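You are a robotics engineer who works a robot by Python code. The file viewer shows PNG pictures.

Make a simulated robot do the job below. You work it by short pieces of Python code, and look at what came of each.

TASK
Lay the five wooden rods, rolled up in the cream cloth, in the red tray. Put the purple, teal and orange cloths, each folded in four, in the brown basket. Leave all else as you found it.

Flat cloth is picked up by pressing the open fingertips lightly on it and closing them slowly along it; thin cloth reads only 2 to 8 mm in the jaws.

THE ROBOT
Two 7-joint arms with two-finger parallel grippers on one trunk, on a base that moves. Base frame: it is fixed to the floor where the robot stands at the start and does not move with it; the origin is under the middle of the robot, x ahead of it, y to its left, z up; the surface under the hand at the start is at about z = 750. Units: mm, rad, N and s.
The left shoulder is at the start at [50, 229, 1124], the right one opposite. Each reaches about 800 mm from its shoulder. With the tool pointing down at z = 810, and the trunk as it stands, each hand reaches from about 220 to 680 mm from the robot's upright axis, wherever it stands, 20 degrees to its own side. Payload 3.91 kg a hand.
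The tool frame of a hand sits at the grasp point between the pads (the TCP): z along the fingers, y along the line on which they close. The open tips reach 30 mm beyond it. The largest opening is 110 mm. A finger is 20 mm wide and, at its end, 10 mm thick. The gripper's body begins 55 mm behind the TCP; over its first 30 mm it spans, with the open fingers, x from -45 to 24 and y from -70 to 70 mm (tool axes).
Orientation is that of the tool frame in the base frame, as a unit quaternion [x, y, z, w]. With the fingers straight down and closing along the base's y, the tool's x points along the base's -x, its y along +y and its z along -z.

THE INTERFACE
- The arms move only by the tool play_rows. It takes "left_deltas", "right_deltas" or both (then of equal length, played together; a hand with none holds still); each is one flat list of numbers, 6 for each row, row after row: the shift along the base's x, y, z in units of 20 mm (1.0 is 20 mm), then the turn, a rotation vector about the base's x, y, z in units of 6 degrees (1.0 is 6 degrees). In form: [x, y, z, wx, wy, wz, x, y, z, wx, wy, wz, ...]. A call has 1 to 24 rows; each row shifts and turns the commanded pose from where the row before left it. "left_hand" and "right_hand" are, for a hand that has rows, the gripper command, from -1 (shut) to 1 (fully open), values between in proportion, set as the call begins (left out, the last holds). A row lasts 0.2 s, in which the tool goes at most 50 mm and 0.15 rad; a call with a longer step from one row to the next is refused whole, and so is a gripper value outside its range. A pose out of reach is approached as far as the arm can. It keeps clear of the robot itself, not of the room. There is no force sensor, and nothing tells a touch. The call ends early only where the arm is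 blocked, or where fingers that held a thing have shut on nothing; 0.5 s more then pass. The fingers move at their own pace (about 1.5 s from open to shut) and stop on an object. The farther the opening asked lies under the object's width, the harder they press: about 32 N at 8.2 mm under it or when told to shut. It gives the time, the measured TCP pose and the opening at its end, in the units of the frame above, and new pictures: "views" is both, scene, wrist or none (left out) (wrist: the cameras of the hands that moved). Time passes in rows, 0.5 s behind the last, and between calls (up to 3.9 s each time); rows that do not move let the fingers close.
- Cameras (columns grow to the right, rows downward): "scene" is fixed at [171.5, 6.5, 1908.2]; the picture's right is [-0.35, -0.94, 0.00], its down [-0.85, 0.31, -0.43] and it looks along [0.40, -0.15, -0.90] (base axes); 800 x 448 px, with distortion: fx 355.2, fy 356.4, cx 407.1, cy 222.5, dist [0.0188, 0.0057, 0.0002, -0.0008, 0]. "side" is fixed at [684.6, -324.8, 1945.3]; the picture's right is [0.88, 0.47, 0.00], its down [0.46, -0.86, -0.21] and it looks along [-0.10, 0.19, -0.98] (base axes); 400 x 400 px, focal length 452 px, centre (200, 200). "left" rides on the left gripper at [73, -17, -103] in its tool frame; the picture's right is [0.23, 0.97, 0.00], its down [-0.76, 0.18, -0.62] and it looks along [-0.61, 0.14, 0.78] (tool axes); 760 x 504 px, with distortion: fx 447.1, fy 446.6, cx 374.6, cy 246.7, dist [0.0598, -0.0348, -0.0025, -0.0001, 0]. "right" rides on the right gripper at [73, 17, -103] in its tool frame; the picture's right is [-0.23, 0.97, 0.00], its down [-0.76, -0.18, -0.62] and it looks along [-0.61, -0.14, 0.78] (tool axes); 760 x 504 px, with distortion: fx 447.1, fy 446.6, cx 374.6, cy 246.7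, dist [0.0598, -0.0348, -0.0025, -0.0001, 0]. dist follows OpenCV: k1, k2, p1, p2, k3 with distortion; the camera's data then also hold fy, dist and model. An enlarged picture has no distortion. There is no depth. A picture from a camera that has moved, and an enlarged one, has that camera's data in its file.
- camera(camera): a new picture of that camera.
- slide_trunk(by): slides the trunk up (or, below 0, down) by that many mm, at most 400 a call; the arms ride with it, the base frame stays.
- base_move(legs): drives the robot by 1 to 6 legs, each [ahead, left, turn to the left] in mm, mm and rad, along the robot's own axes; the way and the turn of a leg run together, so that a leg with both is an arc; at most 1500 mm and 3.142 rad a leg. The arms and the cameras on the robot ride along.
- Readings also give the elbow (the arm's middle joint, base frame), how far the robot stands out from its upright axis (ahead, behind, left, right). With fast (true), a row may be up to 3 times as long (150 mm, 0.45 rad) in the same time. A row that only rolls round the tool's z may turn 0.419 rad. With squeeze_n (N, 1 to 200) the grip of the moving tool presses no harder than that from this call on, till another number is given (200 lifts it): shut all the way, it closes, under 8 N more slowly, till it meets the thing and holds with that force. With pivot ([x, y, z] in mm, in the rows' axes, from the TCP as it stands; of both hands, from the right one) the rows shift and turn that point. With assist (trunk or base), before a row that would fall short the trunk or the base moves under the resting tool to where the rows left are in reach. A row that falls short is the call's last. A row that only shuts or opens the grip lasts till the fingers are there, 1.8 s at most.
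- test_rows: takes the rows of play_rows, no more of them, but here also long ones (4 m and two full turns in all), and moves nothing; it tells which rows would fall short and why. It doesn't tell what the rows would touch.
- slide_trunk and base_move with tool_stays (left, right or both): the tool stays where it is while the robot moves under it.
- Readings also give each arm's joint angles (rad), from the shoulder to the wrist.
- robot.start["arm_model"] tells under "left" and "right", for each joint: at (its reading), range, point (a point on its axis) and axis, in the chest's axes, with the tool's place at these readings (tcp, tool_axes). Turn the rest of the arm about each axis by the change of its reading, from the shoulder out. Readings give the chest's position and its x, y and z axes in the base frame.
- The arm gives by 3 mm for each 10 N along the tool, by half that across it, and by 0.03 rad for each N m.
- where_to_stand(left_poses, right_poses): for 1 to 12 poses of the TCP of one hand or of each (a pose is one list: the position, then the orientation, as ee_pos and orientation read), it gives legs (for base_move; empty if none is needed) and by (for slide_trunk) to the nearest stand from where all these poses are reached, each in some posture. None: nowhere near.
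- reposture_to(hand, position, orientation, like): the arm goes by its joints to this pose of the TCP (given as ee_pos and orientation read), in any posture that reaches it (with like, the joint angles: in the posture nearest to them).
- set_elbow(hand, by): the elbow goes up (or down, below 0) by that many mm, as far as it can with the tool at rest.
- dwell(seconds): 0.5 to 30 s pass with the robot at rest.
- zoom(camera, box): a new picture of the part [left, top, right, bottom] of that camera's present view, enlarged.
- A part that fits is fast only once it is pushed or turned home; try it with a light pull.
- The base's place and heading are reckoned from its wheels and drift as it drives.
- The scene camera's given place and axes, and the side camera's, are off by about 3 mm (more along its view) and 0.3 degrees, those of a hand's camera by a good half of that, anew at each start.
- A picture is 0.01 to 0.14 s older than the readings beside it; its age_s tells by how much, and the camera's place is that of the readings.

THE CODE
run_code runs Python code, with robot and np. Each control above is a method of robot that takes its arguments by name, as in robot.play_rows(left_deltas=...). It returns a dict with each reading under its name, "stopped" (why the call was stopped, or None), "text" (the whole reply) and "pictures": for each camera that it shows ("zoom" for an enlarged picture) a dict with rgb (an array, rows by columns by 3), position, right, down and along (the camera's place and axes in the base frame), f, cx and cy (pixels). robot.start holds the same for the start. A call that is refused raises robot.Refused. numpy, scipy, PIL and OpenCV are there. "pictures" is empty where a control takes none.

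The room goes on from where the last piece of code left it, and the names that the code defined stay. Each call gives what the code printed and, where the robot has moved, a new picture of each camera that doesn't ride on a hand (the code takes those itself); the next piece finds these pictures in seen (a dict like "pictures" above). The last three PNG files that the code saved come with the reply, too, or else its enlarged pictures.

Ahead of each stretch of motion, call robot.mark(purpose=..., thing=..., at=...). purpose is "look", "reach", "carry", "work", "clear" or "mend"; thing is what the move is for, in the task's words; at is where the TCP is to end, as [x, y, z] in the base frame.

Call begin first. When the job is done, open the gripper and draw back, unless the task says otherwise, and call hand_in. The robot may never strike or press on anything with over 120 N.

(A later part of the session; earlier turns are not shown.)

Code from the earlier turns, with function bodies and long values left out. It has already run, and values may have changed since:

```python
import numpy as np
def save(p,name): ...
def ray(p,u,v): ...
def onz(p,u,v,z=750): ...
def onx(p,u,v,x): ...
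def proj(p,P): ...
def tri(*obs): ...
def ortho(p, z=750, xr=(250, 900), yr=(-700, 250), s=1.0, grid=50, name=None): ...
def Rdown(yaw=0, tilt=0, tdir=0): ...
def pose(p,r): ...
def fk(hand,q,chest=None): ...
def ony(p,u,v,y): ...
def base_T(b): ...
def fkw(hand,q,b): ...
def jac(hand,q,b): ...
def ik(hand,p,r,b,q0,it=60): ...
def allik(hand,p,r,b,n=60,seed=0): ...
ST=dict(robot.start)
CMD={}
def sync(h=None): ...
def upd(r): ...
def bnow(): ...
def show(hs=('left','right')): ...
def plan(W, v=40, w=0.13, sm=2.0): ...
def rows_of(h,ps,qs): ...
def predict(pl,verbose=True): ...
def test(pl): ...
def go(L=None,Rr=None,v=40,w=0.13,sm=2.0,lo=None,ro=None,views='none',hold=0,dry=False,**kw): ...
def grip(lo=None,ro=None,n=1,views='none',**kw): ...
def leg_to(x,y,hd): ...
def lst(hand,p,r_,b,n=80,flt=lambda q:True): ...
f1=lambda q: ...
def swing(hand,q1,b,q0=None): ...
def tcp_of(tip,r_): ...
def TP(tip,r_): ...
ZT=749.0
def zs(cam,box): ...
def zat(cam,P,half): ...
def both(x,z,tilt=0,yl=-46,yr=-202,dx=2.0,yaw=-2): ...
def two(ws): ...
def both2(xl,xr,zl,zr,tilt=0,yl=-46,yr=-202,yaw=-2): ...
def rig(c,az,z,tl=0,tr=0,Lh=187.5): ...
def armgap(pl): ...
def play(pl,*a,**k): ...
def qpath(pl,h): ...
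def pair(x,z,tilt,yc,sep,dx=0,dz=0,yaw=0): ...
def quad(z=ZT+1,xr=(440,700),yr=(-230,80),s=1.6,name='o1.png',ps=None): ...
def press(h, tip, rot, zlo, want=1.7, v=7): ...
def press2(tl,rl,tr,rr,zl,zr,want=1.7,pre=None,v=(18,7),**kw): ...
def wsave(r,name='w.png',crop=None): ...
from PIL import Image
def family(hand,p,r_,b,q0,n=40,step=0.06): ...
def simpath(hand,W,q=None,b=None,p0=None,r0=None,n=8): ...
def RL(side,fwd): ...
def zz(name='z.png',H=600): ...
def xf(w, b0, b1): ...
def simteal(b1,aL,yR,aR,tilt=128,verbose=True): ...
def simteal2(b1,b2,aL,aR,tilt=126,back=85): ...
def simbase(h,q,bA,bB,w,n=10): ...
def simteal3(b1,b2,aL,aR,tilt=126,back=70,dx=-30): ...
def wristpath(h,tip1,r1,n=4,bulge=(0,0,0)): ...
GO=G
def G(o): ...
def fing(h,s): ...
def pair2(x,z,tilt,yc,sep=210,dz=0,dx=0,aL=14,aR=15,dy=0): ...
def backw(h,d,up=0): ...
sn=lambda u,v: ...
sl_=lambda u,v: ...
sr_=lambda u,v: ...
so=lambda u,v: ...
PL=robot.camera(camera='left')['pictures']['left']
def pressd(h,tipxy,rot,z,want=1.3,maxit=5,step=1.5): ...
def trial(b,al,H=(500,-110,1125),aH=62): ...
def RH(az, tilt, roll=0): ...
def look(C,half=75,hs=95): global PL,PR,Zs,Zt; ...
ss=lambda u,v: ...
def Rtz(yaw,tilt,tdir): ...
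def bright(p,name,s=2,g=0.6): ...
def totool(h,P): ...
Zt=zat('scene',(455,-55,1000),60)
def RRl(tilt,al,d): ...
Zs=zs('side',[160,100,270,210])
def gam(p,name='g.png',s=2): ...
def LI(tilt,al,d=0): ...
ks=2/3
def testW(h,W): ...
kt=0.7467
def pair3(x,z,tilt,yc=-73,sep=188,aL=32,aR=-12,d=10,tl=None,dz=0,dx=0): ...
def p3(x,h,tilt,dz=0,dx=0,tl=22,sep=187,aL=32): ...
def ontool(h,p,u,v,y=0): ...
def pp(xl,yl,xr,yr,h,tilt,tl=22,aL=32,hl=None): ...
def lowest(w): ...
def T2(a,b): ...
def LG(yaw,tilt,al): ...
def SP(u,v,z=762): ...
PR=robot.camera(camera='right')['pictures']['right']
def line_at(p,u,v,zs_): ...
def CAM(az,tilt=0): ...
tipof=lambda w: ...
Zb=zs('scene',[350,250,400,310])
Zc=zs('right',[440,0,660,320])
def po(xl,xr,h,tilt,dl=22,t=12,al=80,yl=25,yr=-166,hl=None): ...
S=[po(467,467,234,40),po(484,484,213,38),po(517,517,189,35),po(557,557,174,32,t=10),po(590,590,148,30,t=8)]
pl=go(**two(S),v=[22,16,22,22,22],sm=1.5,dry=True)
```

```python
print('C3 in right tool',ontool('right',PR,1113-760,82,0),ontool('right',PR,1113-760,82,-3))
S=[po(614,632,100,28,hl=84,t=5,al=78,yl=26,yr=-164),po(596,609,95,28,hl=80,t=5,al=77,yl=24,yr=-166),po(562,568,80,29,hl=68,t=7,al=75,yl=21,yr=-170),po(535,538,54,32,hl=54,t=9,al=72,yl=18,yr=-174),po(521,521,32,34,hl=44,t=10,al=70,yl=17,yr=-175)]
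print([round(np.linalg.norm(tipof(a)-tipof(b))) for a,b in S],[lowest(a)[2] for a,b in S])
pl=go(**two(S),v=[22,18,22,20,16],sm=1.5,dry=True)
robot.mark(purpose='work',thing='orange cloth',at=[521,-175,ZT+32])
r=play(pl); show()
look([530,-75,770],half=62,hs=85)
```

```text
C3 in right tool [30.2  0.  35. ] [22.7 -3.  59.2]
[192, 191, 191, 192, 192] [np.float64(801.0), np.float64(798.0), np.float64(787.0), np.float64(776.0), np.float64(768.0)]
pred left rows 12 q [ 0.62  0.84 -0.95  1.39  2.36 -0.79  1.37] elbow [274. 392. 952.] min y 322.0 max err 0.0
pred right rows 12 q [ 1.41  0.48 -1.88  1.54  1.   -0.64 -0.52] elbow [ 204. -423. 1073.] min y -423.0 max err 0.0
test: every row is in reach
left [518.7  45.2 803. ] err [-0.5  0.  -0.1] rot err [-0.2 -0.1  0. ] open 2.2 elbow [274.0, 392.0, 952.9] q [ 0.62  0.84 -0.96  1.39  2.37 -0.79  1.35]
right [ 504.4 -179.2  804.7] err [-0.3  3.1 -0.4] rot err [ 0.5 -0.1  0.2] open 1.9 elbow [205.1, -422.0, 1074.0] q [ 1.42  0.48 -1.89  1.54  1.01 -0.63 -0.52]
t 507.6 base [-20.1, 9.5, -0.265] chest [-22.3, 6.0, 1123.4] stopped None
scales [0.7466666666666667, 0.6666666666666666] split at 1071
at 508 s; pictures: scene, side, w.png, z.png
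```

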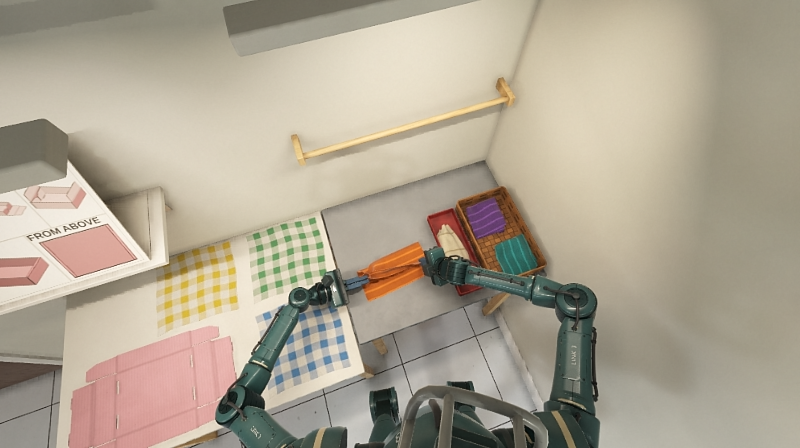

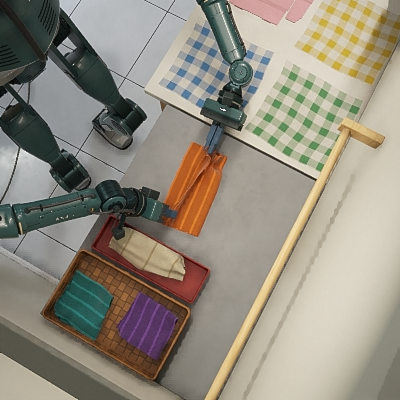

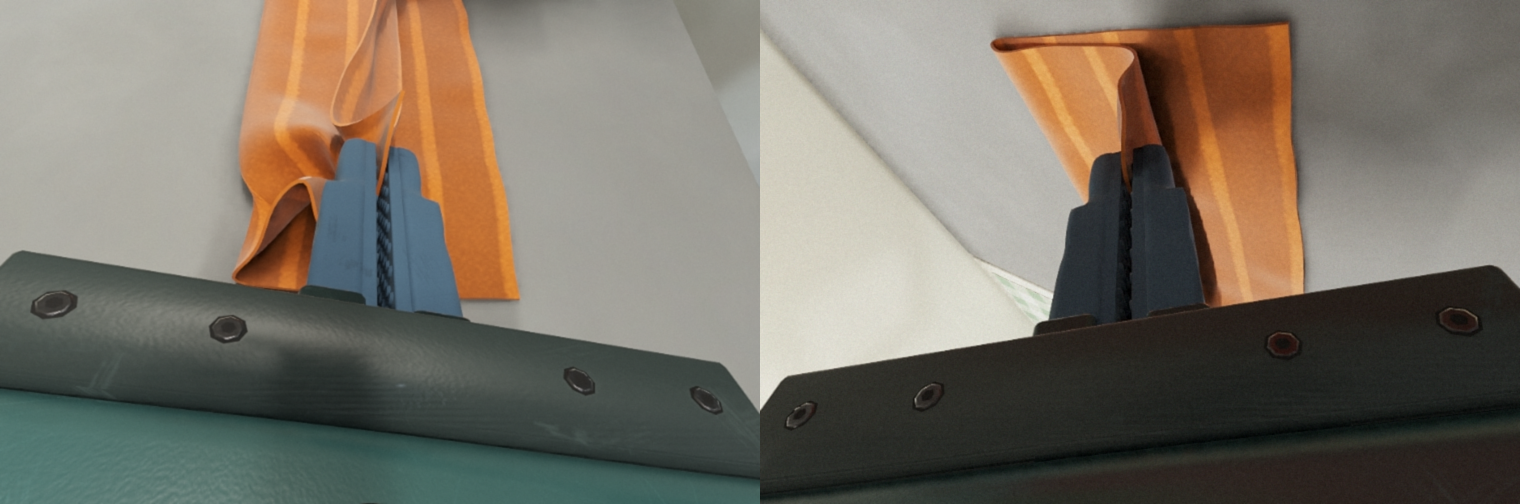

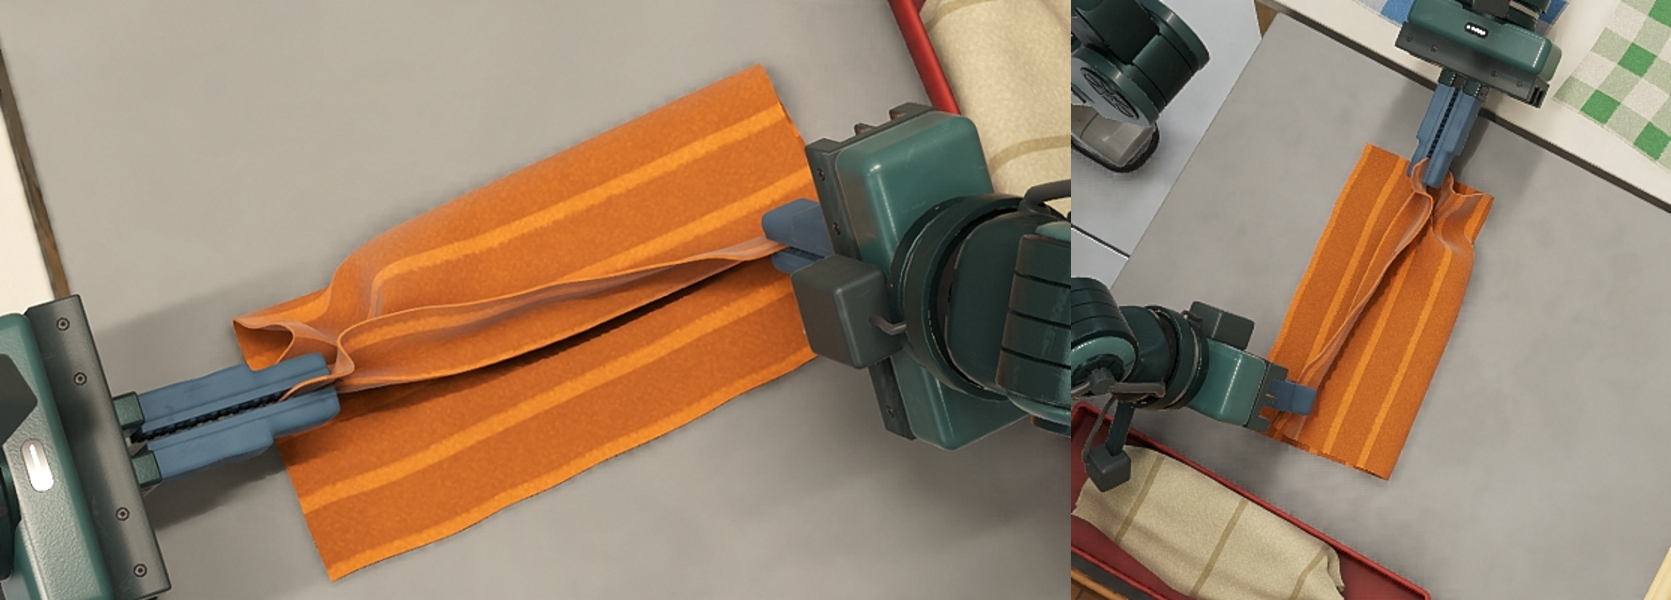

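```python
for n,uv in [('C1',(333,580)),('foldL',(232,320)),('f2',(328,285)),('f3',(365,245)),('foldM',(520,172)),('foldR',(762,64))]: print(n,onz(Zt,uv[0]*kt,uv[1]*kt,754).round(1))
print('wristR: C4',onz(PR,1288-760,22,750).round(1),'fold',onz(PR,991-760,45,753).round(1))
Za=zs('left',[200,60,460,320]); gam(Za,'a.png',1.7)
Zb=zs('side',[195,135,240,180]); gam(Zb,'b.png',2.2)
Zc=zs('scene',[350,255,385,290]); gam(Zc,'c.png',1.6)
```

```text
C1 [460.3  33.8 754. ]
foldL [571.3  40.1 754. ]
f2 [571.9   0.5 754. ]
f3 [582.6 -18.3 754. ]
foldM [590.4 -85.9 754. ]
foldR [ 600.4 -193.5  754. ]
wristR: C4 [ 482.2 -209.5  750. ] fold [ 600.5 -193.4  753. ]
at 508 s; pictures: a.png, b.png, c.png
```

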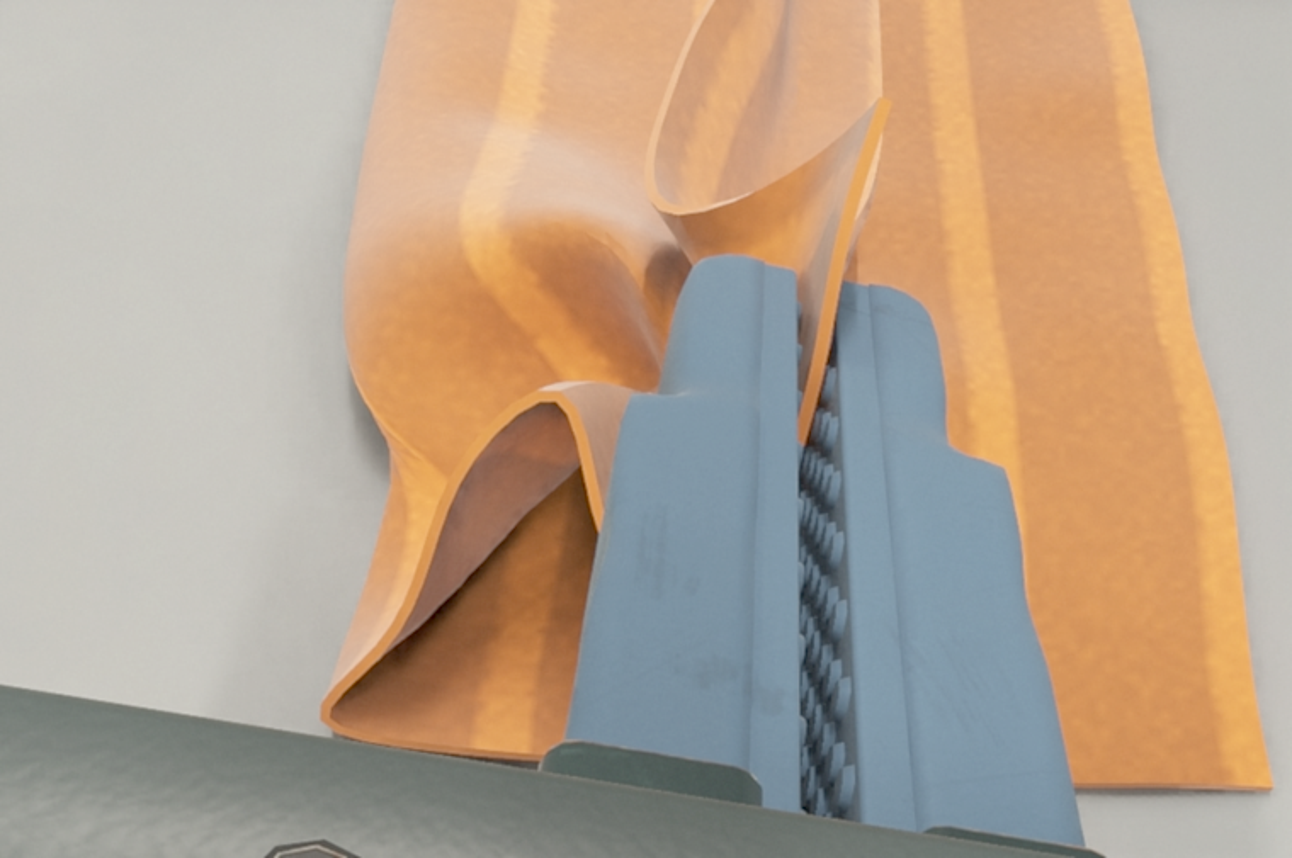

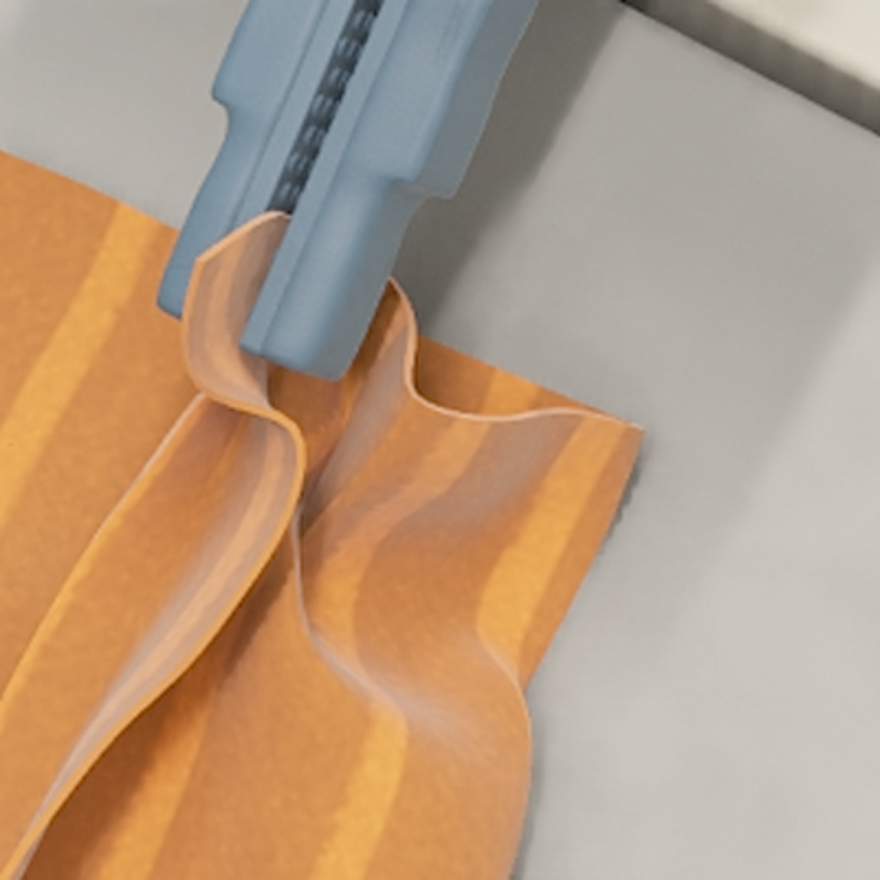

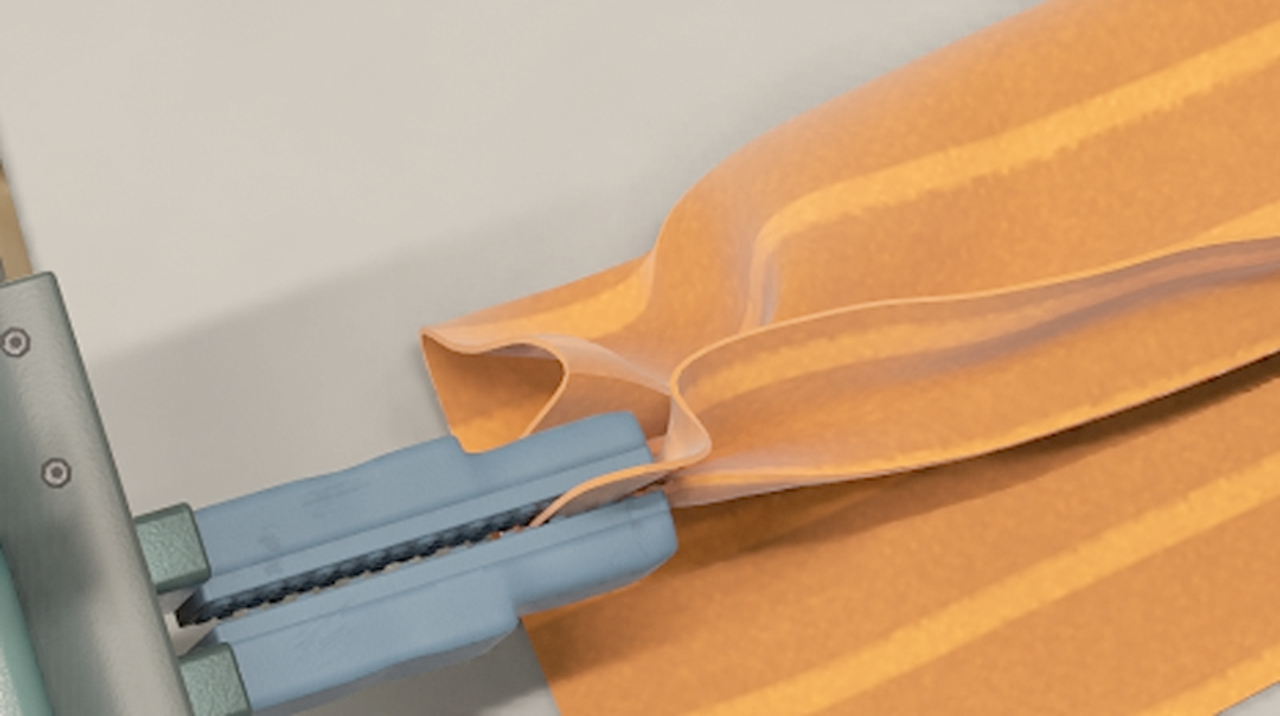

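```python
S=[po(503,510,22,35,hl=40,t=11,al=68,yl=15,yr=-177),po(489,501,12,37,hl=36,t=12,al=66,yl=13.5,yr=-179)]
print([round(np.linalg.norm(tipof(a)-tipof(b))) for a,b in S],[lowest(a) for a,b in S],lowest(S[-1][1]))
robot.mark(purpose='work',thing='orange cloth',at=[501,-179,ZT+12])
r=go(**two(S),v=13,sm=1); show()
look([530,-75,770],half=62,hs=85)
```

```text
[193, 194] [array([436., 111., 766.]), array([422., 109., 764.])] [ 399. -223.  780.]
left [486.4  40.1 797.5] err [-0.1 -0.8  0.6] rot err [-0.4  0.1 -0.2] open 2.2 elbow [262.9, 410.8, 962.0] q [ 0.59  0.92 -1.01  1.57  2.28 -0.64  1.43]
right [ 483.1 -183.3  784.4] err [-0.4  3.   0.2] rot err [0.1 0.  0.2] open 1.9 elbow [189.0, -434.1, 1053.0] q [ 1.34  0.54 -1.87  1.62  0.77 -0.63 -0.38]
t 509.4 base [-20.1, 9.5, -0.265] chest [-22.3, 6.0, 1123.3] stopped None
scales [0.7466666666666667, 0.6666666666666666] split at 1071
at 509 s; pictures: scene, side, w.png, z.png
```

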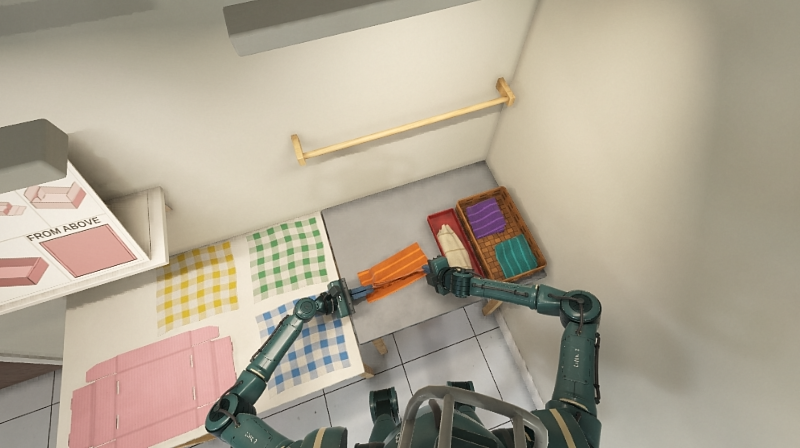

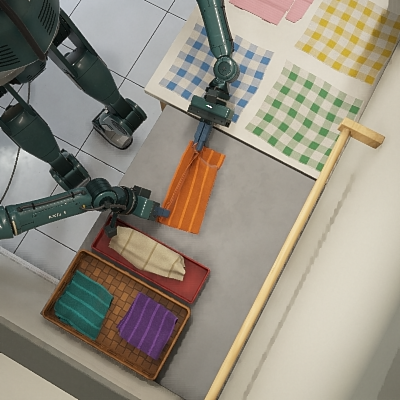

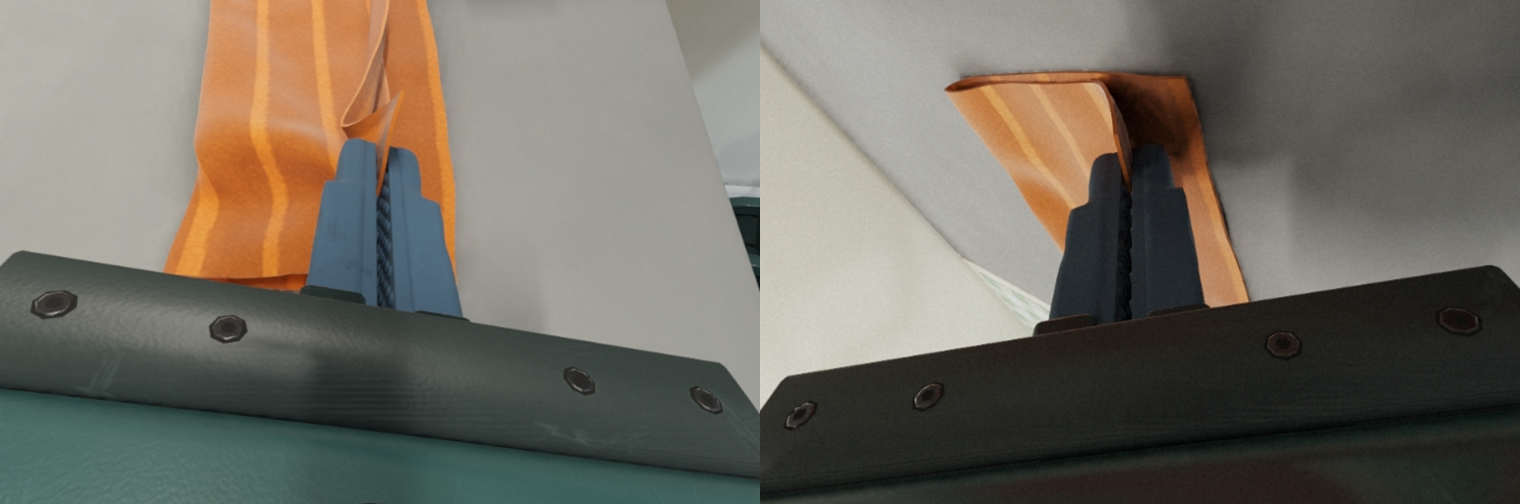

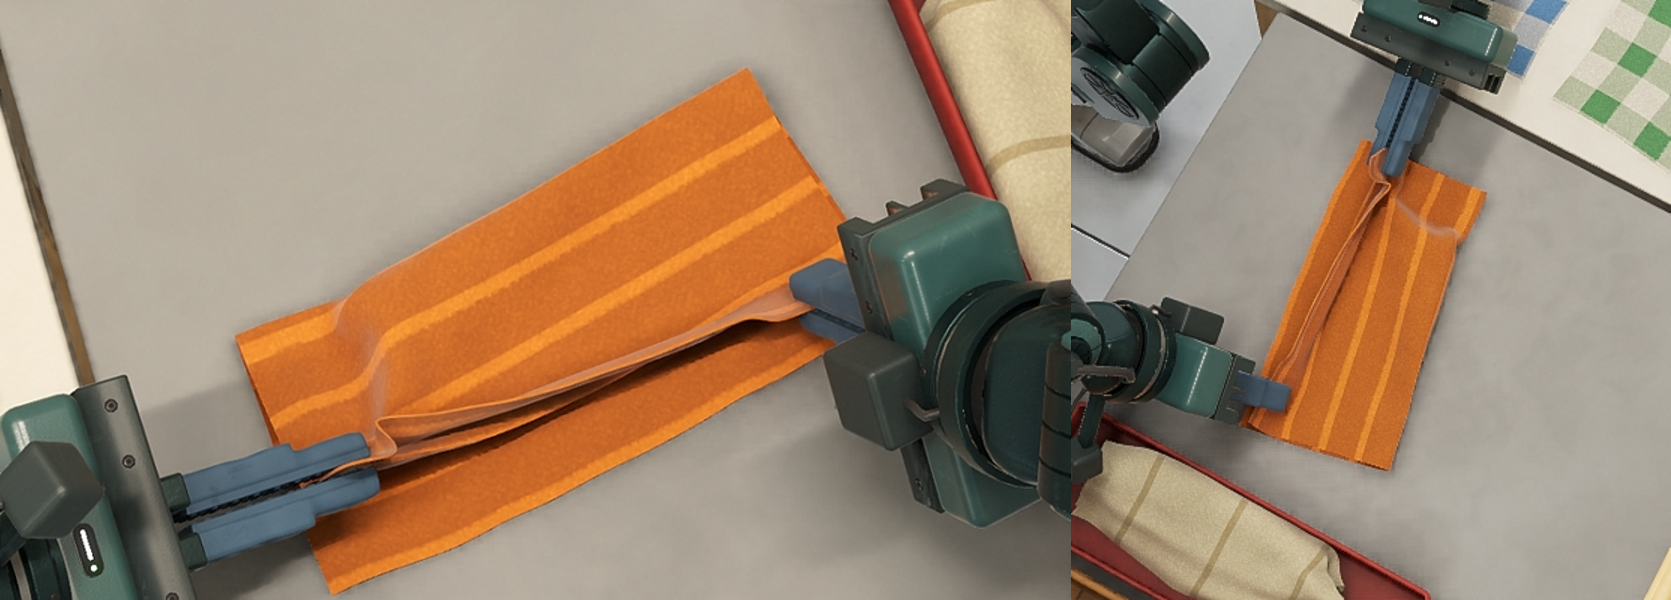

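```python
r=grip(lo=22,ro=16)
robot.mark(purpose='clear',thing='orange cloth',at=[470,-190,ZT+55])
bl=lambda d,dx,up=0:(backw('left',d,up)[0]+[dx,0,0],CMD['left'][1])
r=go(L=[bl(14,-10),bl(40,-16),bl(70,-16,15)],Rr=[backw('right',14),backw('right',34),backw('right',55,12)],v=20,sm=1.5); show()
look([530,-75,760],half=62,hs=85)
```

```text
left [464.8 104.2 840.4] err [ 0.3 -0.7  0.6] rot err [-0.3 -0.   0.1] open 22.2 elbow [229.1, 463.0, 1006.0] q [ 0.48  1.16 -0.89  1.74  2.4  -0.68  1.4 ]
right [ 451.1 -197.1  837.8] err [-0.3  2.5 -1.1] rot err [0.  0.2 0.3] open 15.9 elbow [162.9, -465.9, 1083.1] q [ 1.43  0.68 -1.85  1.85  0.82 -0.73 -0.38]
t 511.9 base [-20.1, 9.5, -0.265] chest [-22.2, 6.0, 1123.3] stopped None
scales [0.7466666666666667, 0.6666666666666666] split at 1071
at 512 s; pictures: scene, side, w.png, z.png
```

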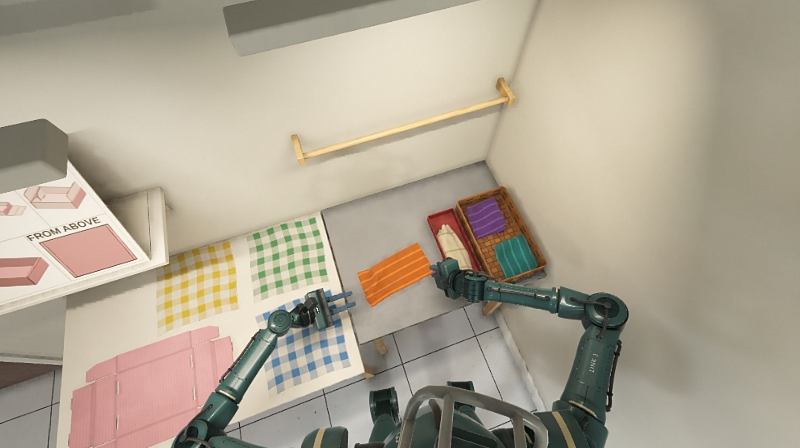

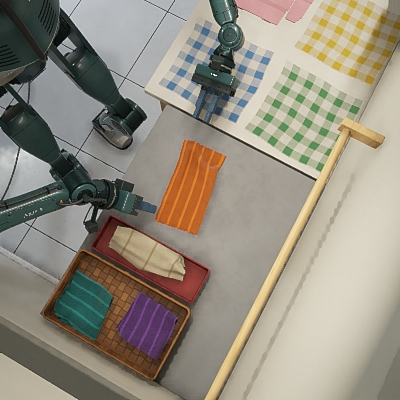

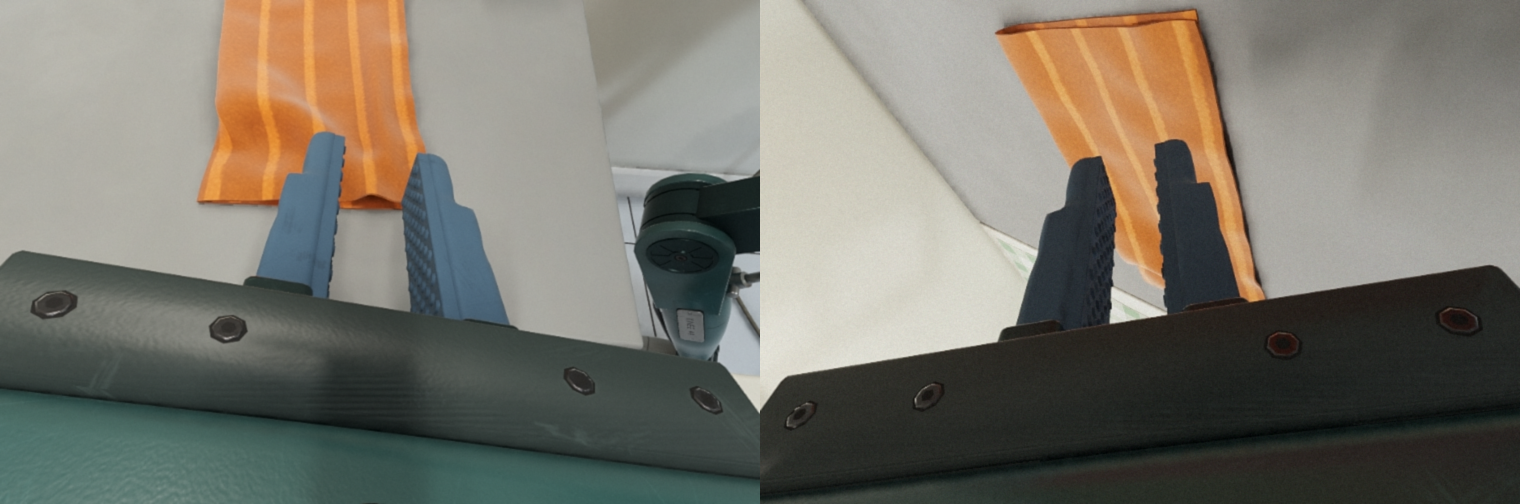

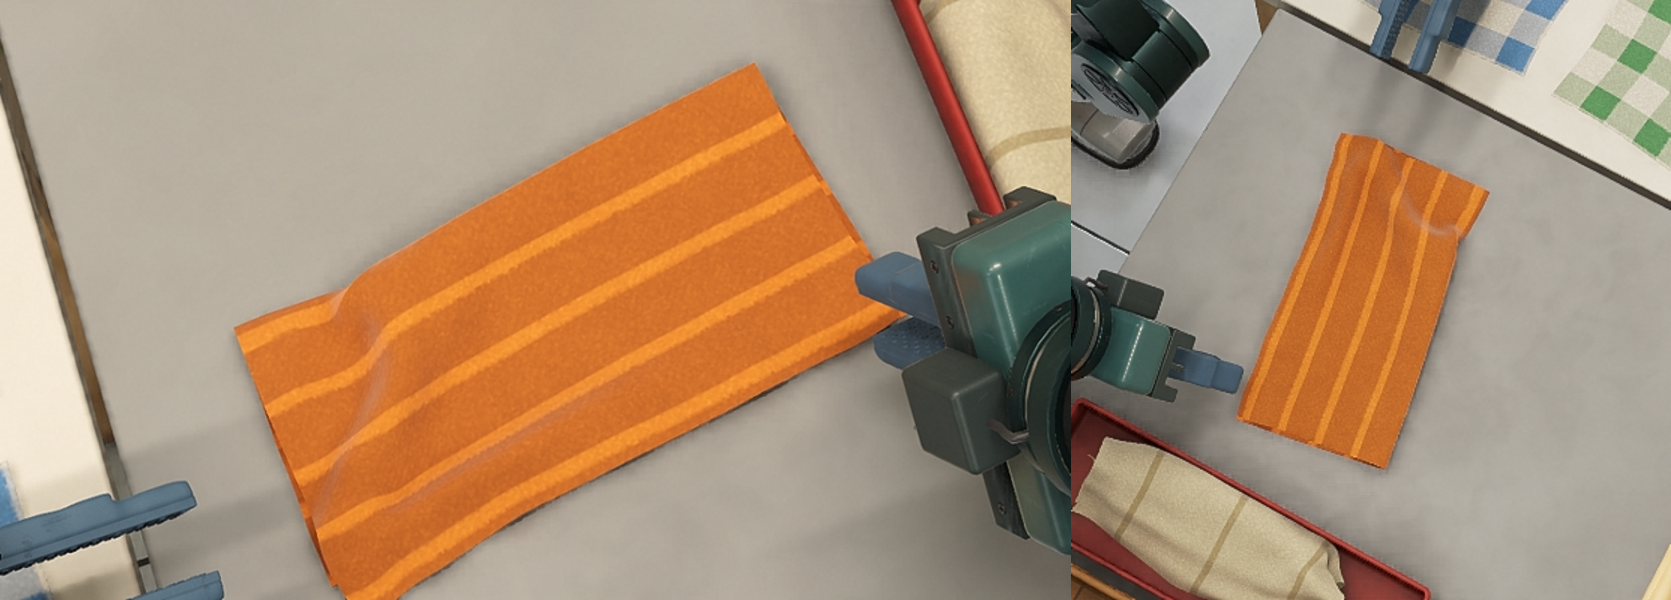

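```python
Zt2=zat('scene',[525,-80,755],72); Image.fromarray(Zt2['rgb']).resize((1600,896)).save('a.png')
for n,uv in [('foldL',(234,328)),('foldR',(755,63)),('C1',(333,585)),('fM',(500,190)),('hemM',(620,468))]: print(n,onz(Zt,uv[0]*kt,uv[1]*kt,753).round(1))
for n,uv in [('C2',(1341,134)),('foldL',(1489,192)),('foldR',(1387,468)),('C3',(1237,420))]: print('side',n,(onz(Zs,(uv[0]-1071)*ks,uv[1]*ks,753)-[0,8,0]).round(1))
print('wristR C4',onz(PR,1196-760,10,750).round(1),'C3',onz(PR,1196-760,21,754).round(1),'foldR',onz(PR,997-760,33,753).round(1))
```

```text
foldL [564.9  41.4 753. ]
foldR [ 598.8 -190.   753. ]
C1 [455.6  35.4 753. ]
fM [583.  -74.9 753. ]
hemM [460.3 -81.5 753. ]
side C2 [441.9  27.3 753. ]
side foldL [566.8  40.2 753. ]
side foldR [ 599.7 -188.9  753. ]
side C3 [ 482.3 -210.5  753. ]
wristR C4 [ 478.8 -209.7  750. ] C3 [ 476.7 -208.1  754. ] foldR [ 599.4 -188.7  753. ]
at 512 s; pictures: a.png
```

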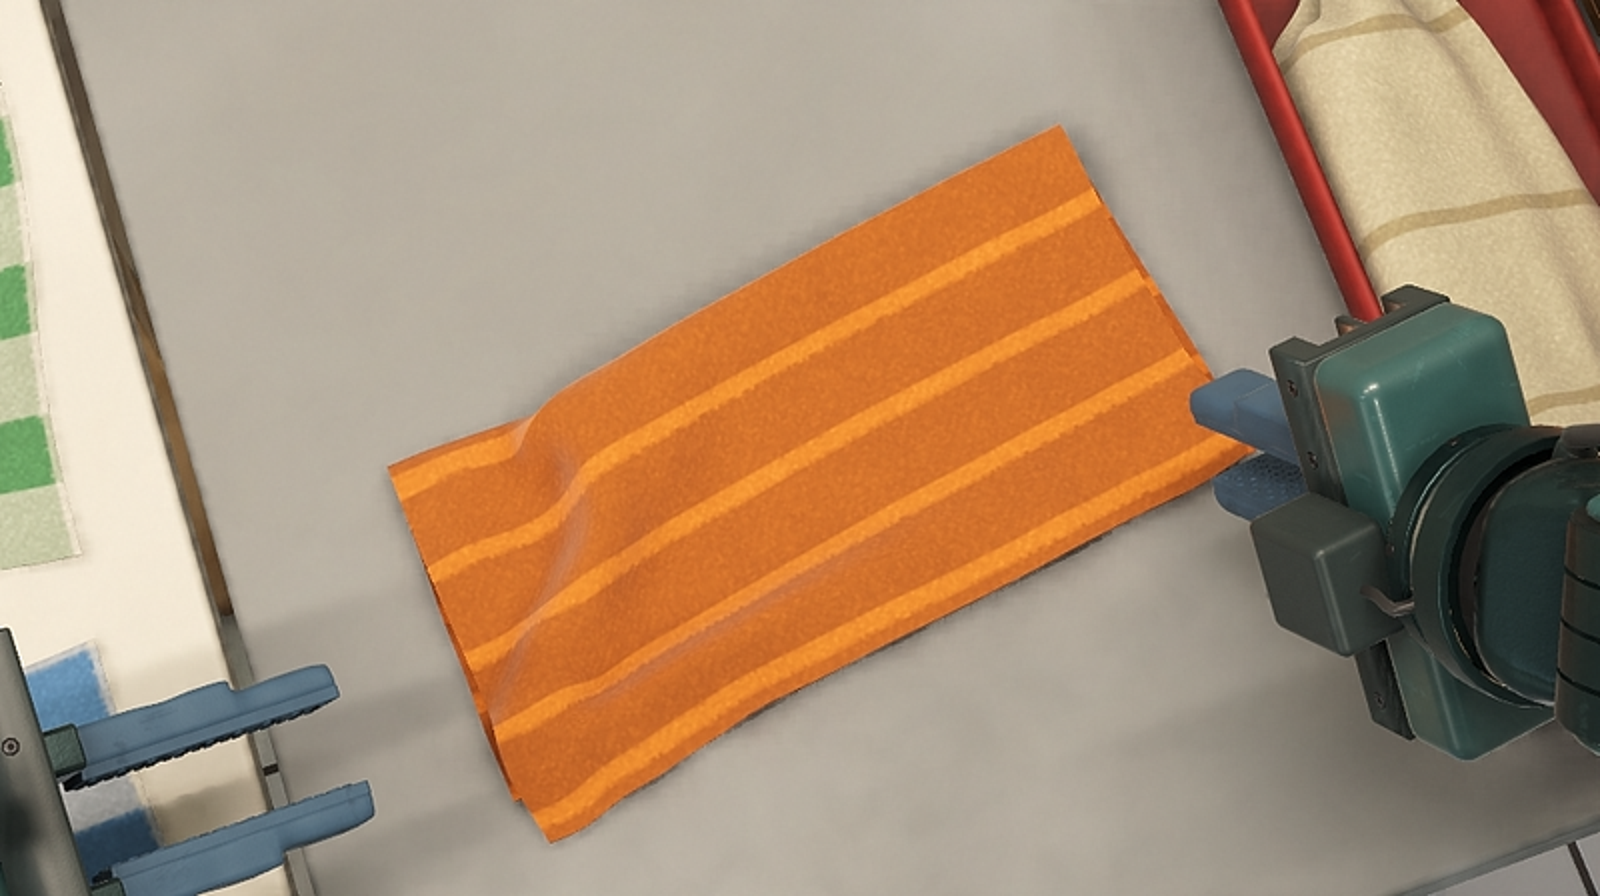

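```python
rot=Rdown(7.3,2,7)
WR=[TP([485,-145,820],RH(2,26,-60)),TP([510,-98,805],RH(6,10,-20)),TP([522,-83,774],rot)]
WL=[TP([455,105,865],LI(14,58,3)),TP([435,150,915],LI(17,48,6)),TP([415,200,950],LI(20,40,10))]
simpath('right',WR+[TP([522,-83,749],rot)]); simpath('left',WL)
pl=go(L=WL,Rr=WR,dry=True,v=35,w=0.145); print(armgap(pl).min())
robot.mark(purpose='reach',thing='orange cloth',at=[522,-83,774])
r=play(pl,lo=90,ro=60); show()
look([530,-75,760],half=62,hs=85)
ortho(PR,754,(450,630),(-230,70),3,20,'o.png')
```

```text
tip [ 485. -145.  820.] q [ 1.42  0.37 -1.72  1.66  1.   -1.16  0.1 ] elb [ 226. -394. 1077.] err 0.0
  tip [510. -98. 805.] q [ 1.36  0.08 -1.58  1.17  1.26 -1.34  0.41] elb [ 259. -311. 1057.] err 0.0
  tip [522. -83. 774.] q [ 1.3  -0.13 -1.55  0.77  1.33 -1.39  0.52] elb [ 267. -247. 1043.] err 0.0
  tip [522. -83. 749.] q [ 1.26 -0.15 -1.57  0.7   1.32 -1.34  0.49] elb [ 264. -238. 1032.] err 0.0
  tip [455. 105. 865.] q [ 0.56  1.35 -0.92  1.93  2.25 -0.62  1.58] elb [ 215.  489. 1059.] err 0.0
  tip [435. 150. 915.] q [ 0.63  1.61 -0.89  2.13  2.13 -0.64  1.74] elb [ 177.  511. 1128.] err 0.0
  tip [415. 200. 950.] q [ 0.69  1.87 -0.89  2.24  2.18 -0.66  1.66] elb [ 126.  515. 1189.] err 0.0
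pred left rows 14 q [ 0.69  1.87 -0.89  2.24  2.18 -0.66  1.65] elbow [ 126.  515. 1190.] min y 465.0 max err 0.0
pred right rows 14 q [ 1.3  -0.13 -1.55  0.77  1.33 -1.39  0.52] elbow [ 267. -247. 1043.] min y -463.0 max err 0.0
test: every row is in reach
329.0
left [407.2 219.2 972.1] err [ 0.1 -0.1  0.5] rot err [-0.1  0.2 -0. ] open 90.5 elbow [125.0, 515.8, 1186.9] q [ 0.71  1.86 -0.91  2.24  2.17 -0.66  1.67]
right [520.  -80.2 802.9] err [-1.   2.9 -1.1] rot err [ 0.1 -0.1  0. ] open 59.5 elbow [267.1, -246.8, 1043.0] q [ 1.3  -0.13 -1.56  0.78  1.33 -1.38  0.53]
t 515.0 base [-20.1, 9.5, -0.265] chest [-22.2, 6.0, 1123.2] stopped None
scales [0.7466666666666667, 0.6666666666666666] split at 1071
at 515 s; pictures: scene, side, w.png, z.png, o.png
```

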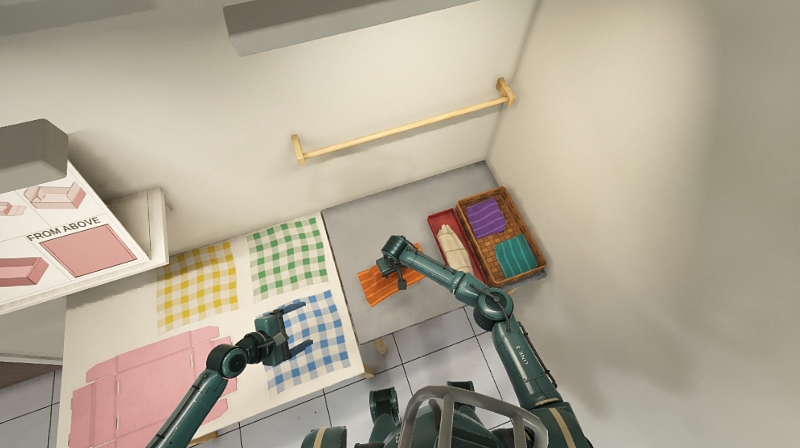

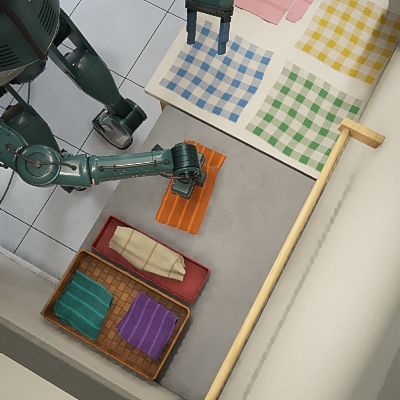

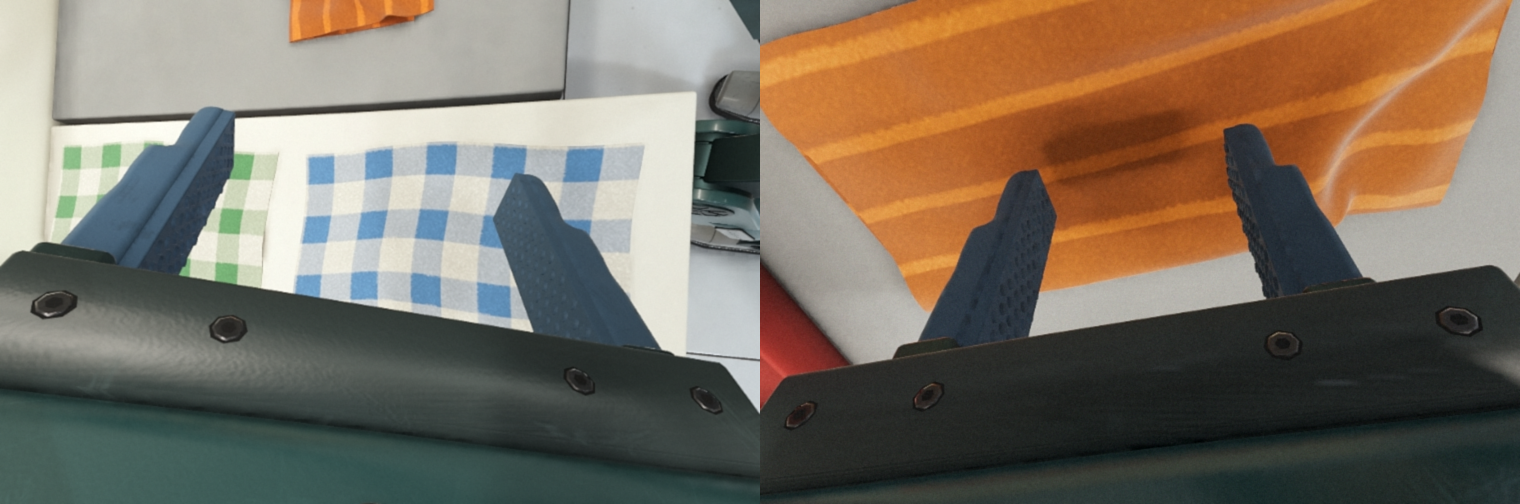

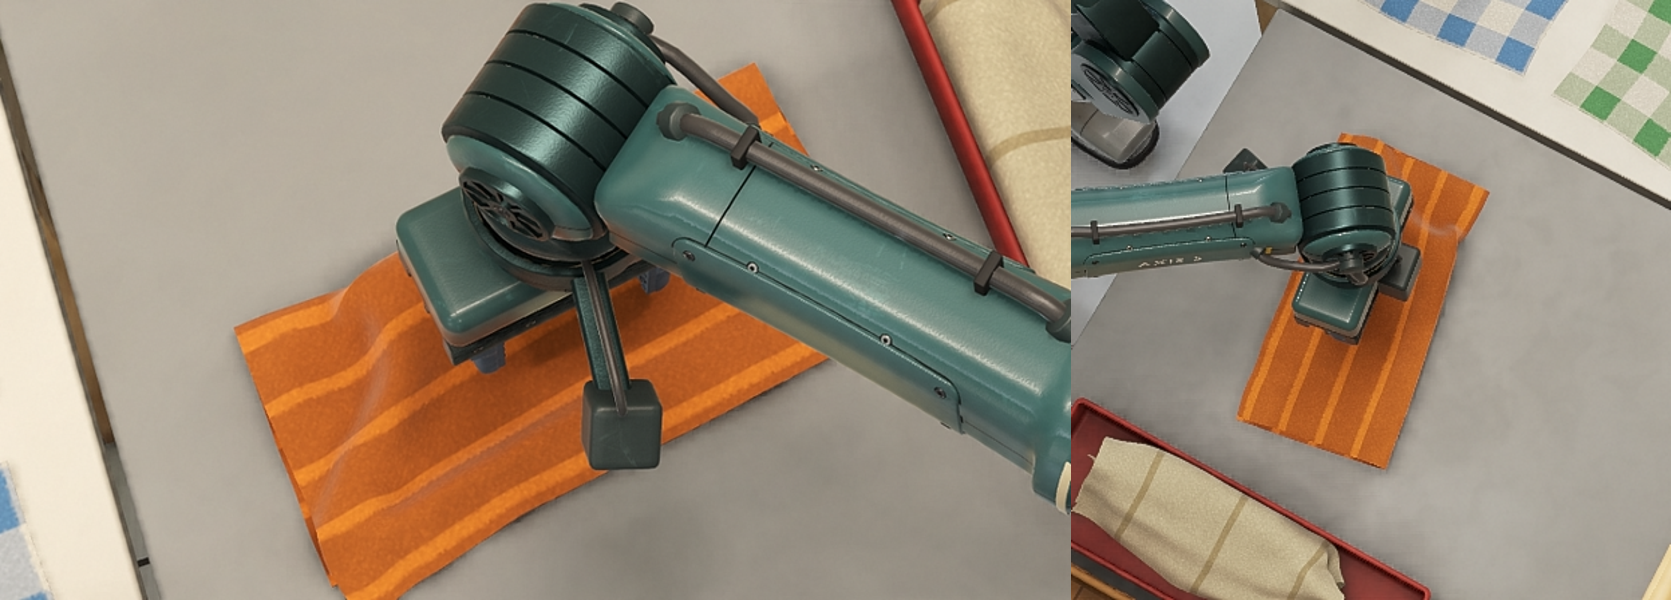

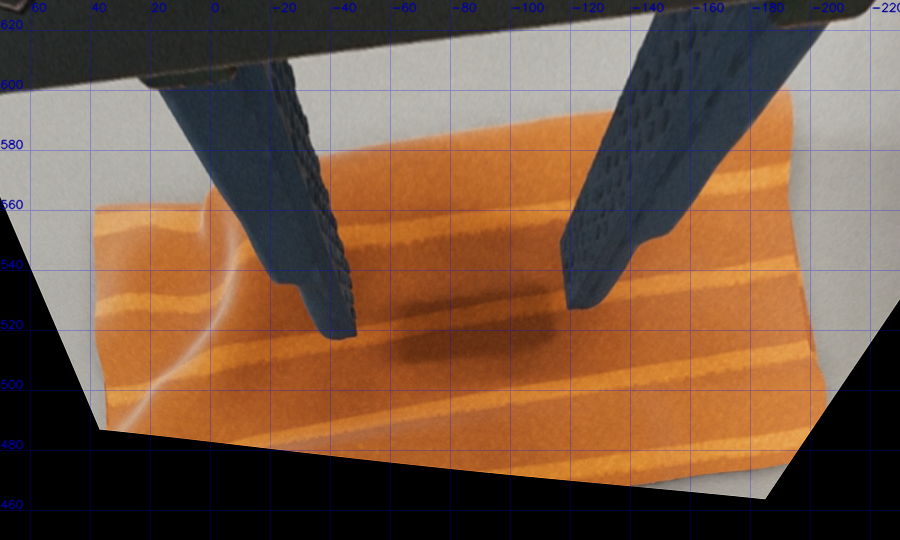

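```python
robot.mark(purpose='reach',thing='orange cloth',at=[524,-80.5,749])
r=go(Rr=[TP([524,-80.5,756],rot)],v=14,sm=1,ro=56)
z=pressd('right',(524,-80.5),rot,749.3,want=2.1)
show()
r=grip(ro=0,squeeze_n=7.5); print(ST['right_opening'])
r=grip(ro=0,squeeze_n=28); show()
look([530,-75,760],half=62,hs=85)
```

```text
z cmd 749.3 give 1.7
z cmd 748.7 give 2.2
left [406.9 218.8 972.2] err [-0.2 -0.5  0.6] rot err [-0.1  0.1  0.1] open 90.5 elbow [125.9, 516.0, 1187.0] q [ 0.71  1.86 -0.91  2.24  2.17 -0.66  1.67]
right [522.6 -78.2 780.2] err [-0.4  2.4  1.5] rot err [-0.2 -0.2  0. ] open 55.5 elbow [263.8, -231.0, 1033.1] q [ 1.26 -0.18 -1.56  0.68  1.31 -1.34  0.49]
t 517.2 base [-20.1, 9.5, -0.265] chest [-22.6, 6.0, 1123.3] stopped None
10.5
left [406.9 218.9 972.3] err [-0.2 -0.4  0.7] rot err [-0.1  0.1  0.1] open 90.5 elbow [125.9, 516.0, 1187.0] q [ 0.71  1.86 -0.91  2.24  2.17 -0.66  1.67]
right [523.  -78.1 780.2] err [0.  2.5 1.5] rot err [ 0.  -0.1  0. ] open 9.2 elbow [264.0, -230.0, 1032.1] q [ 1.26 -0.18 -1.56  0.67  1.31 -1.35  0.48]
t 521.4 base [-20.1, 9.5, -0.265] chest [-22.5, 6.1, 1123.3] stopped None
scales [0.7466666666666667, 0.6666666666666666] split at 1071
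at 521 s; pictures: scene, side, w.png, z.png
```

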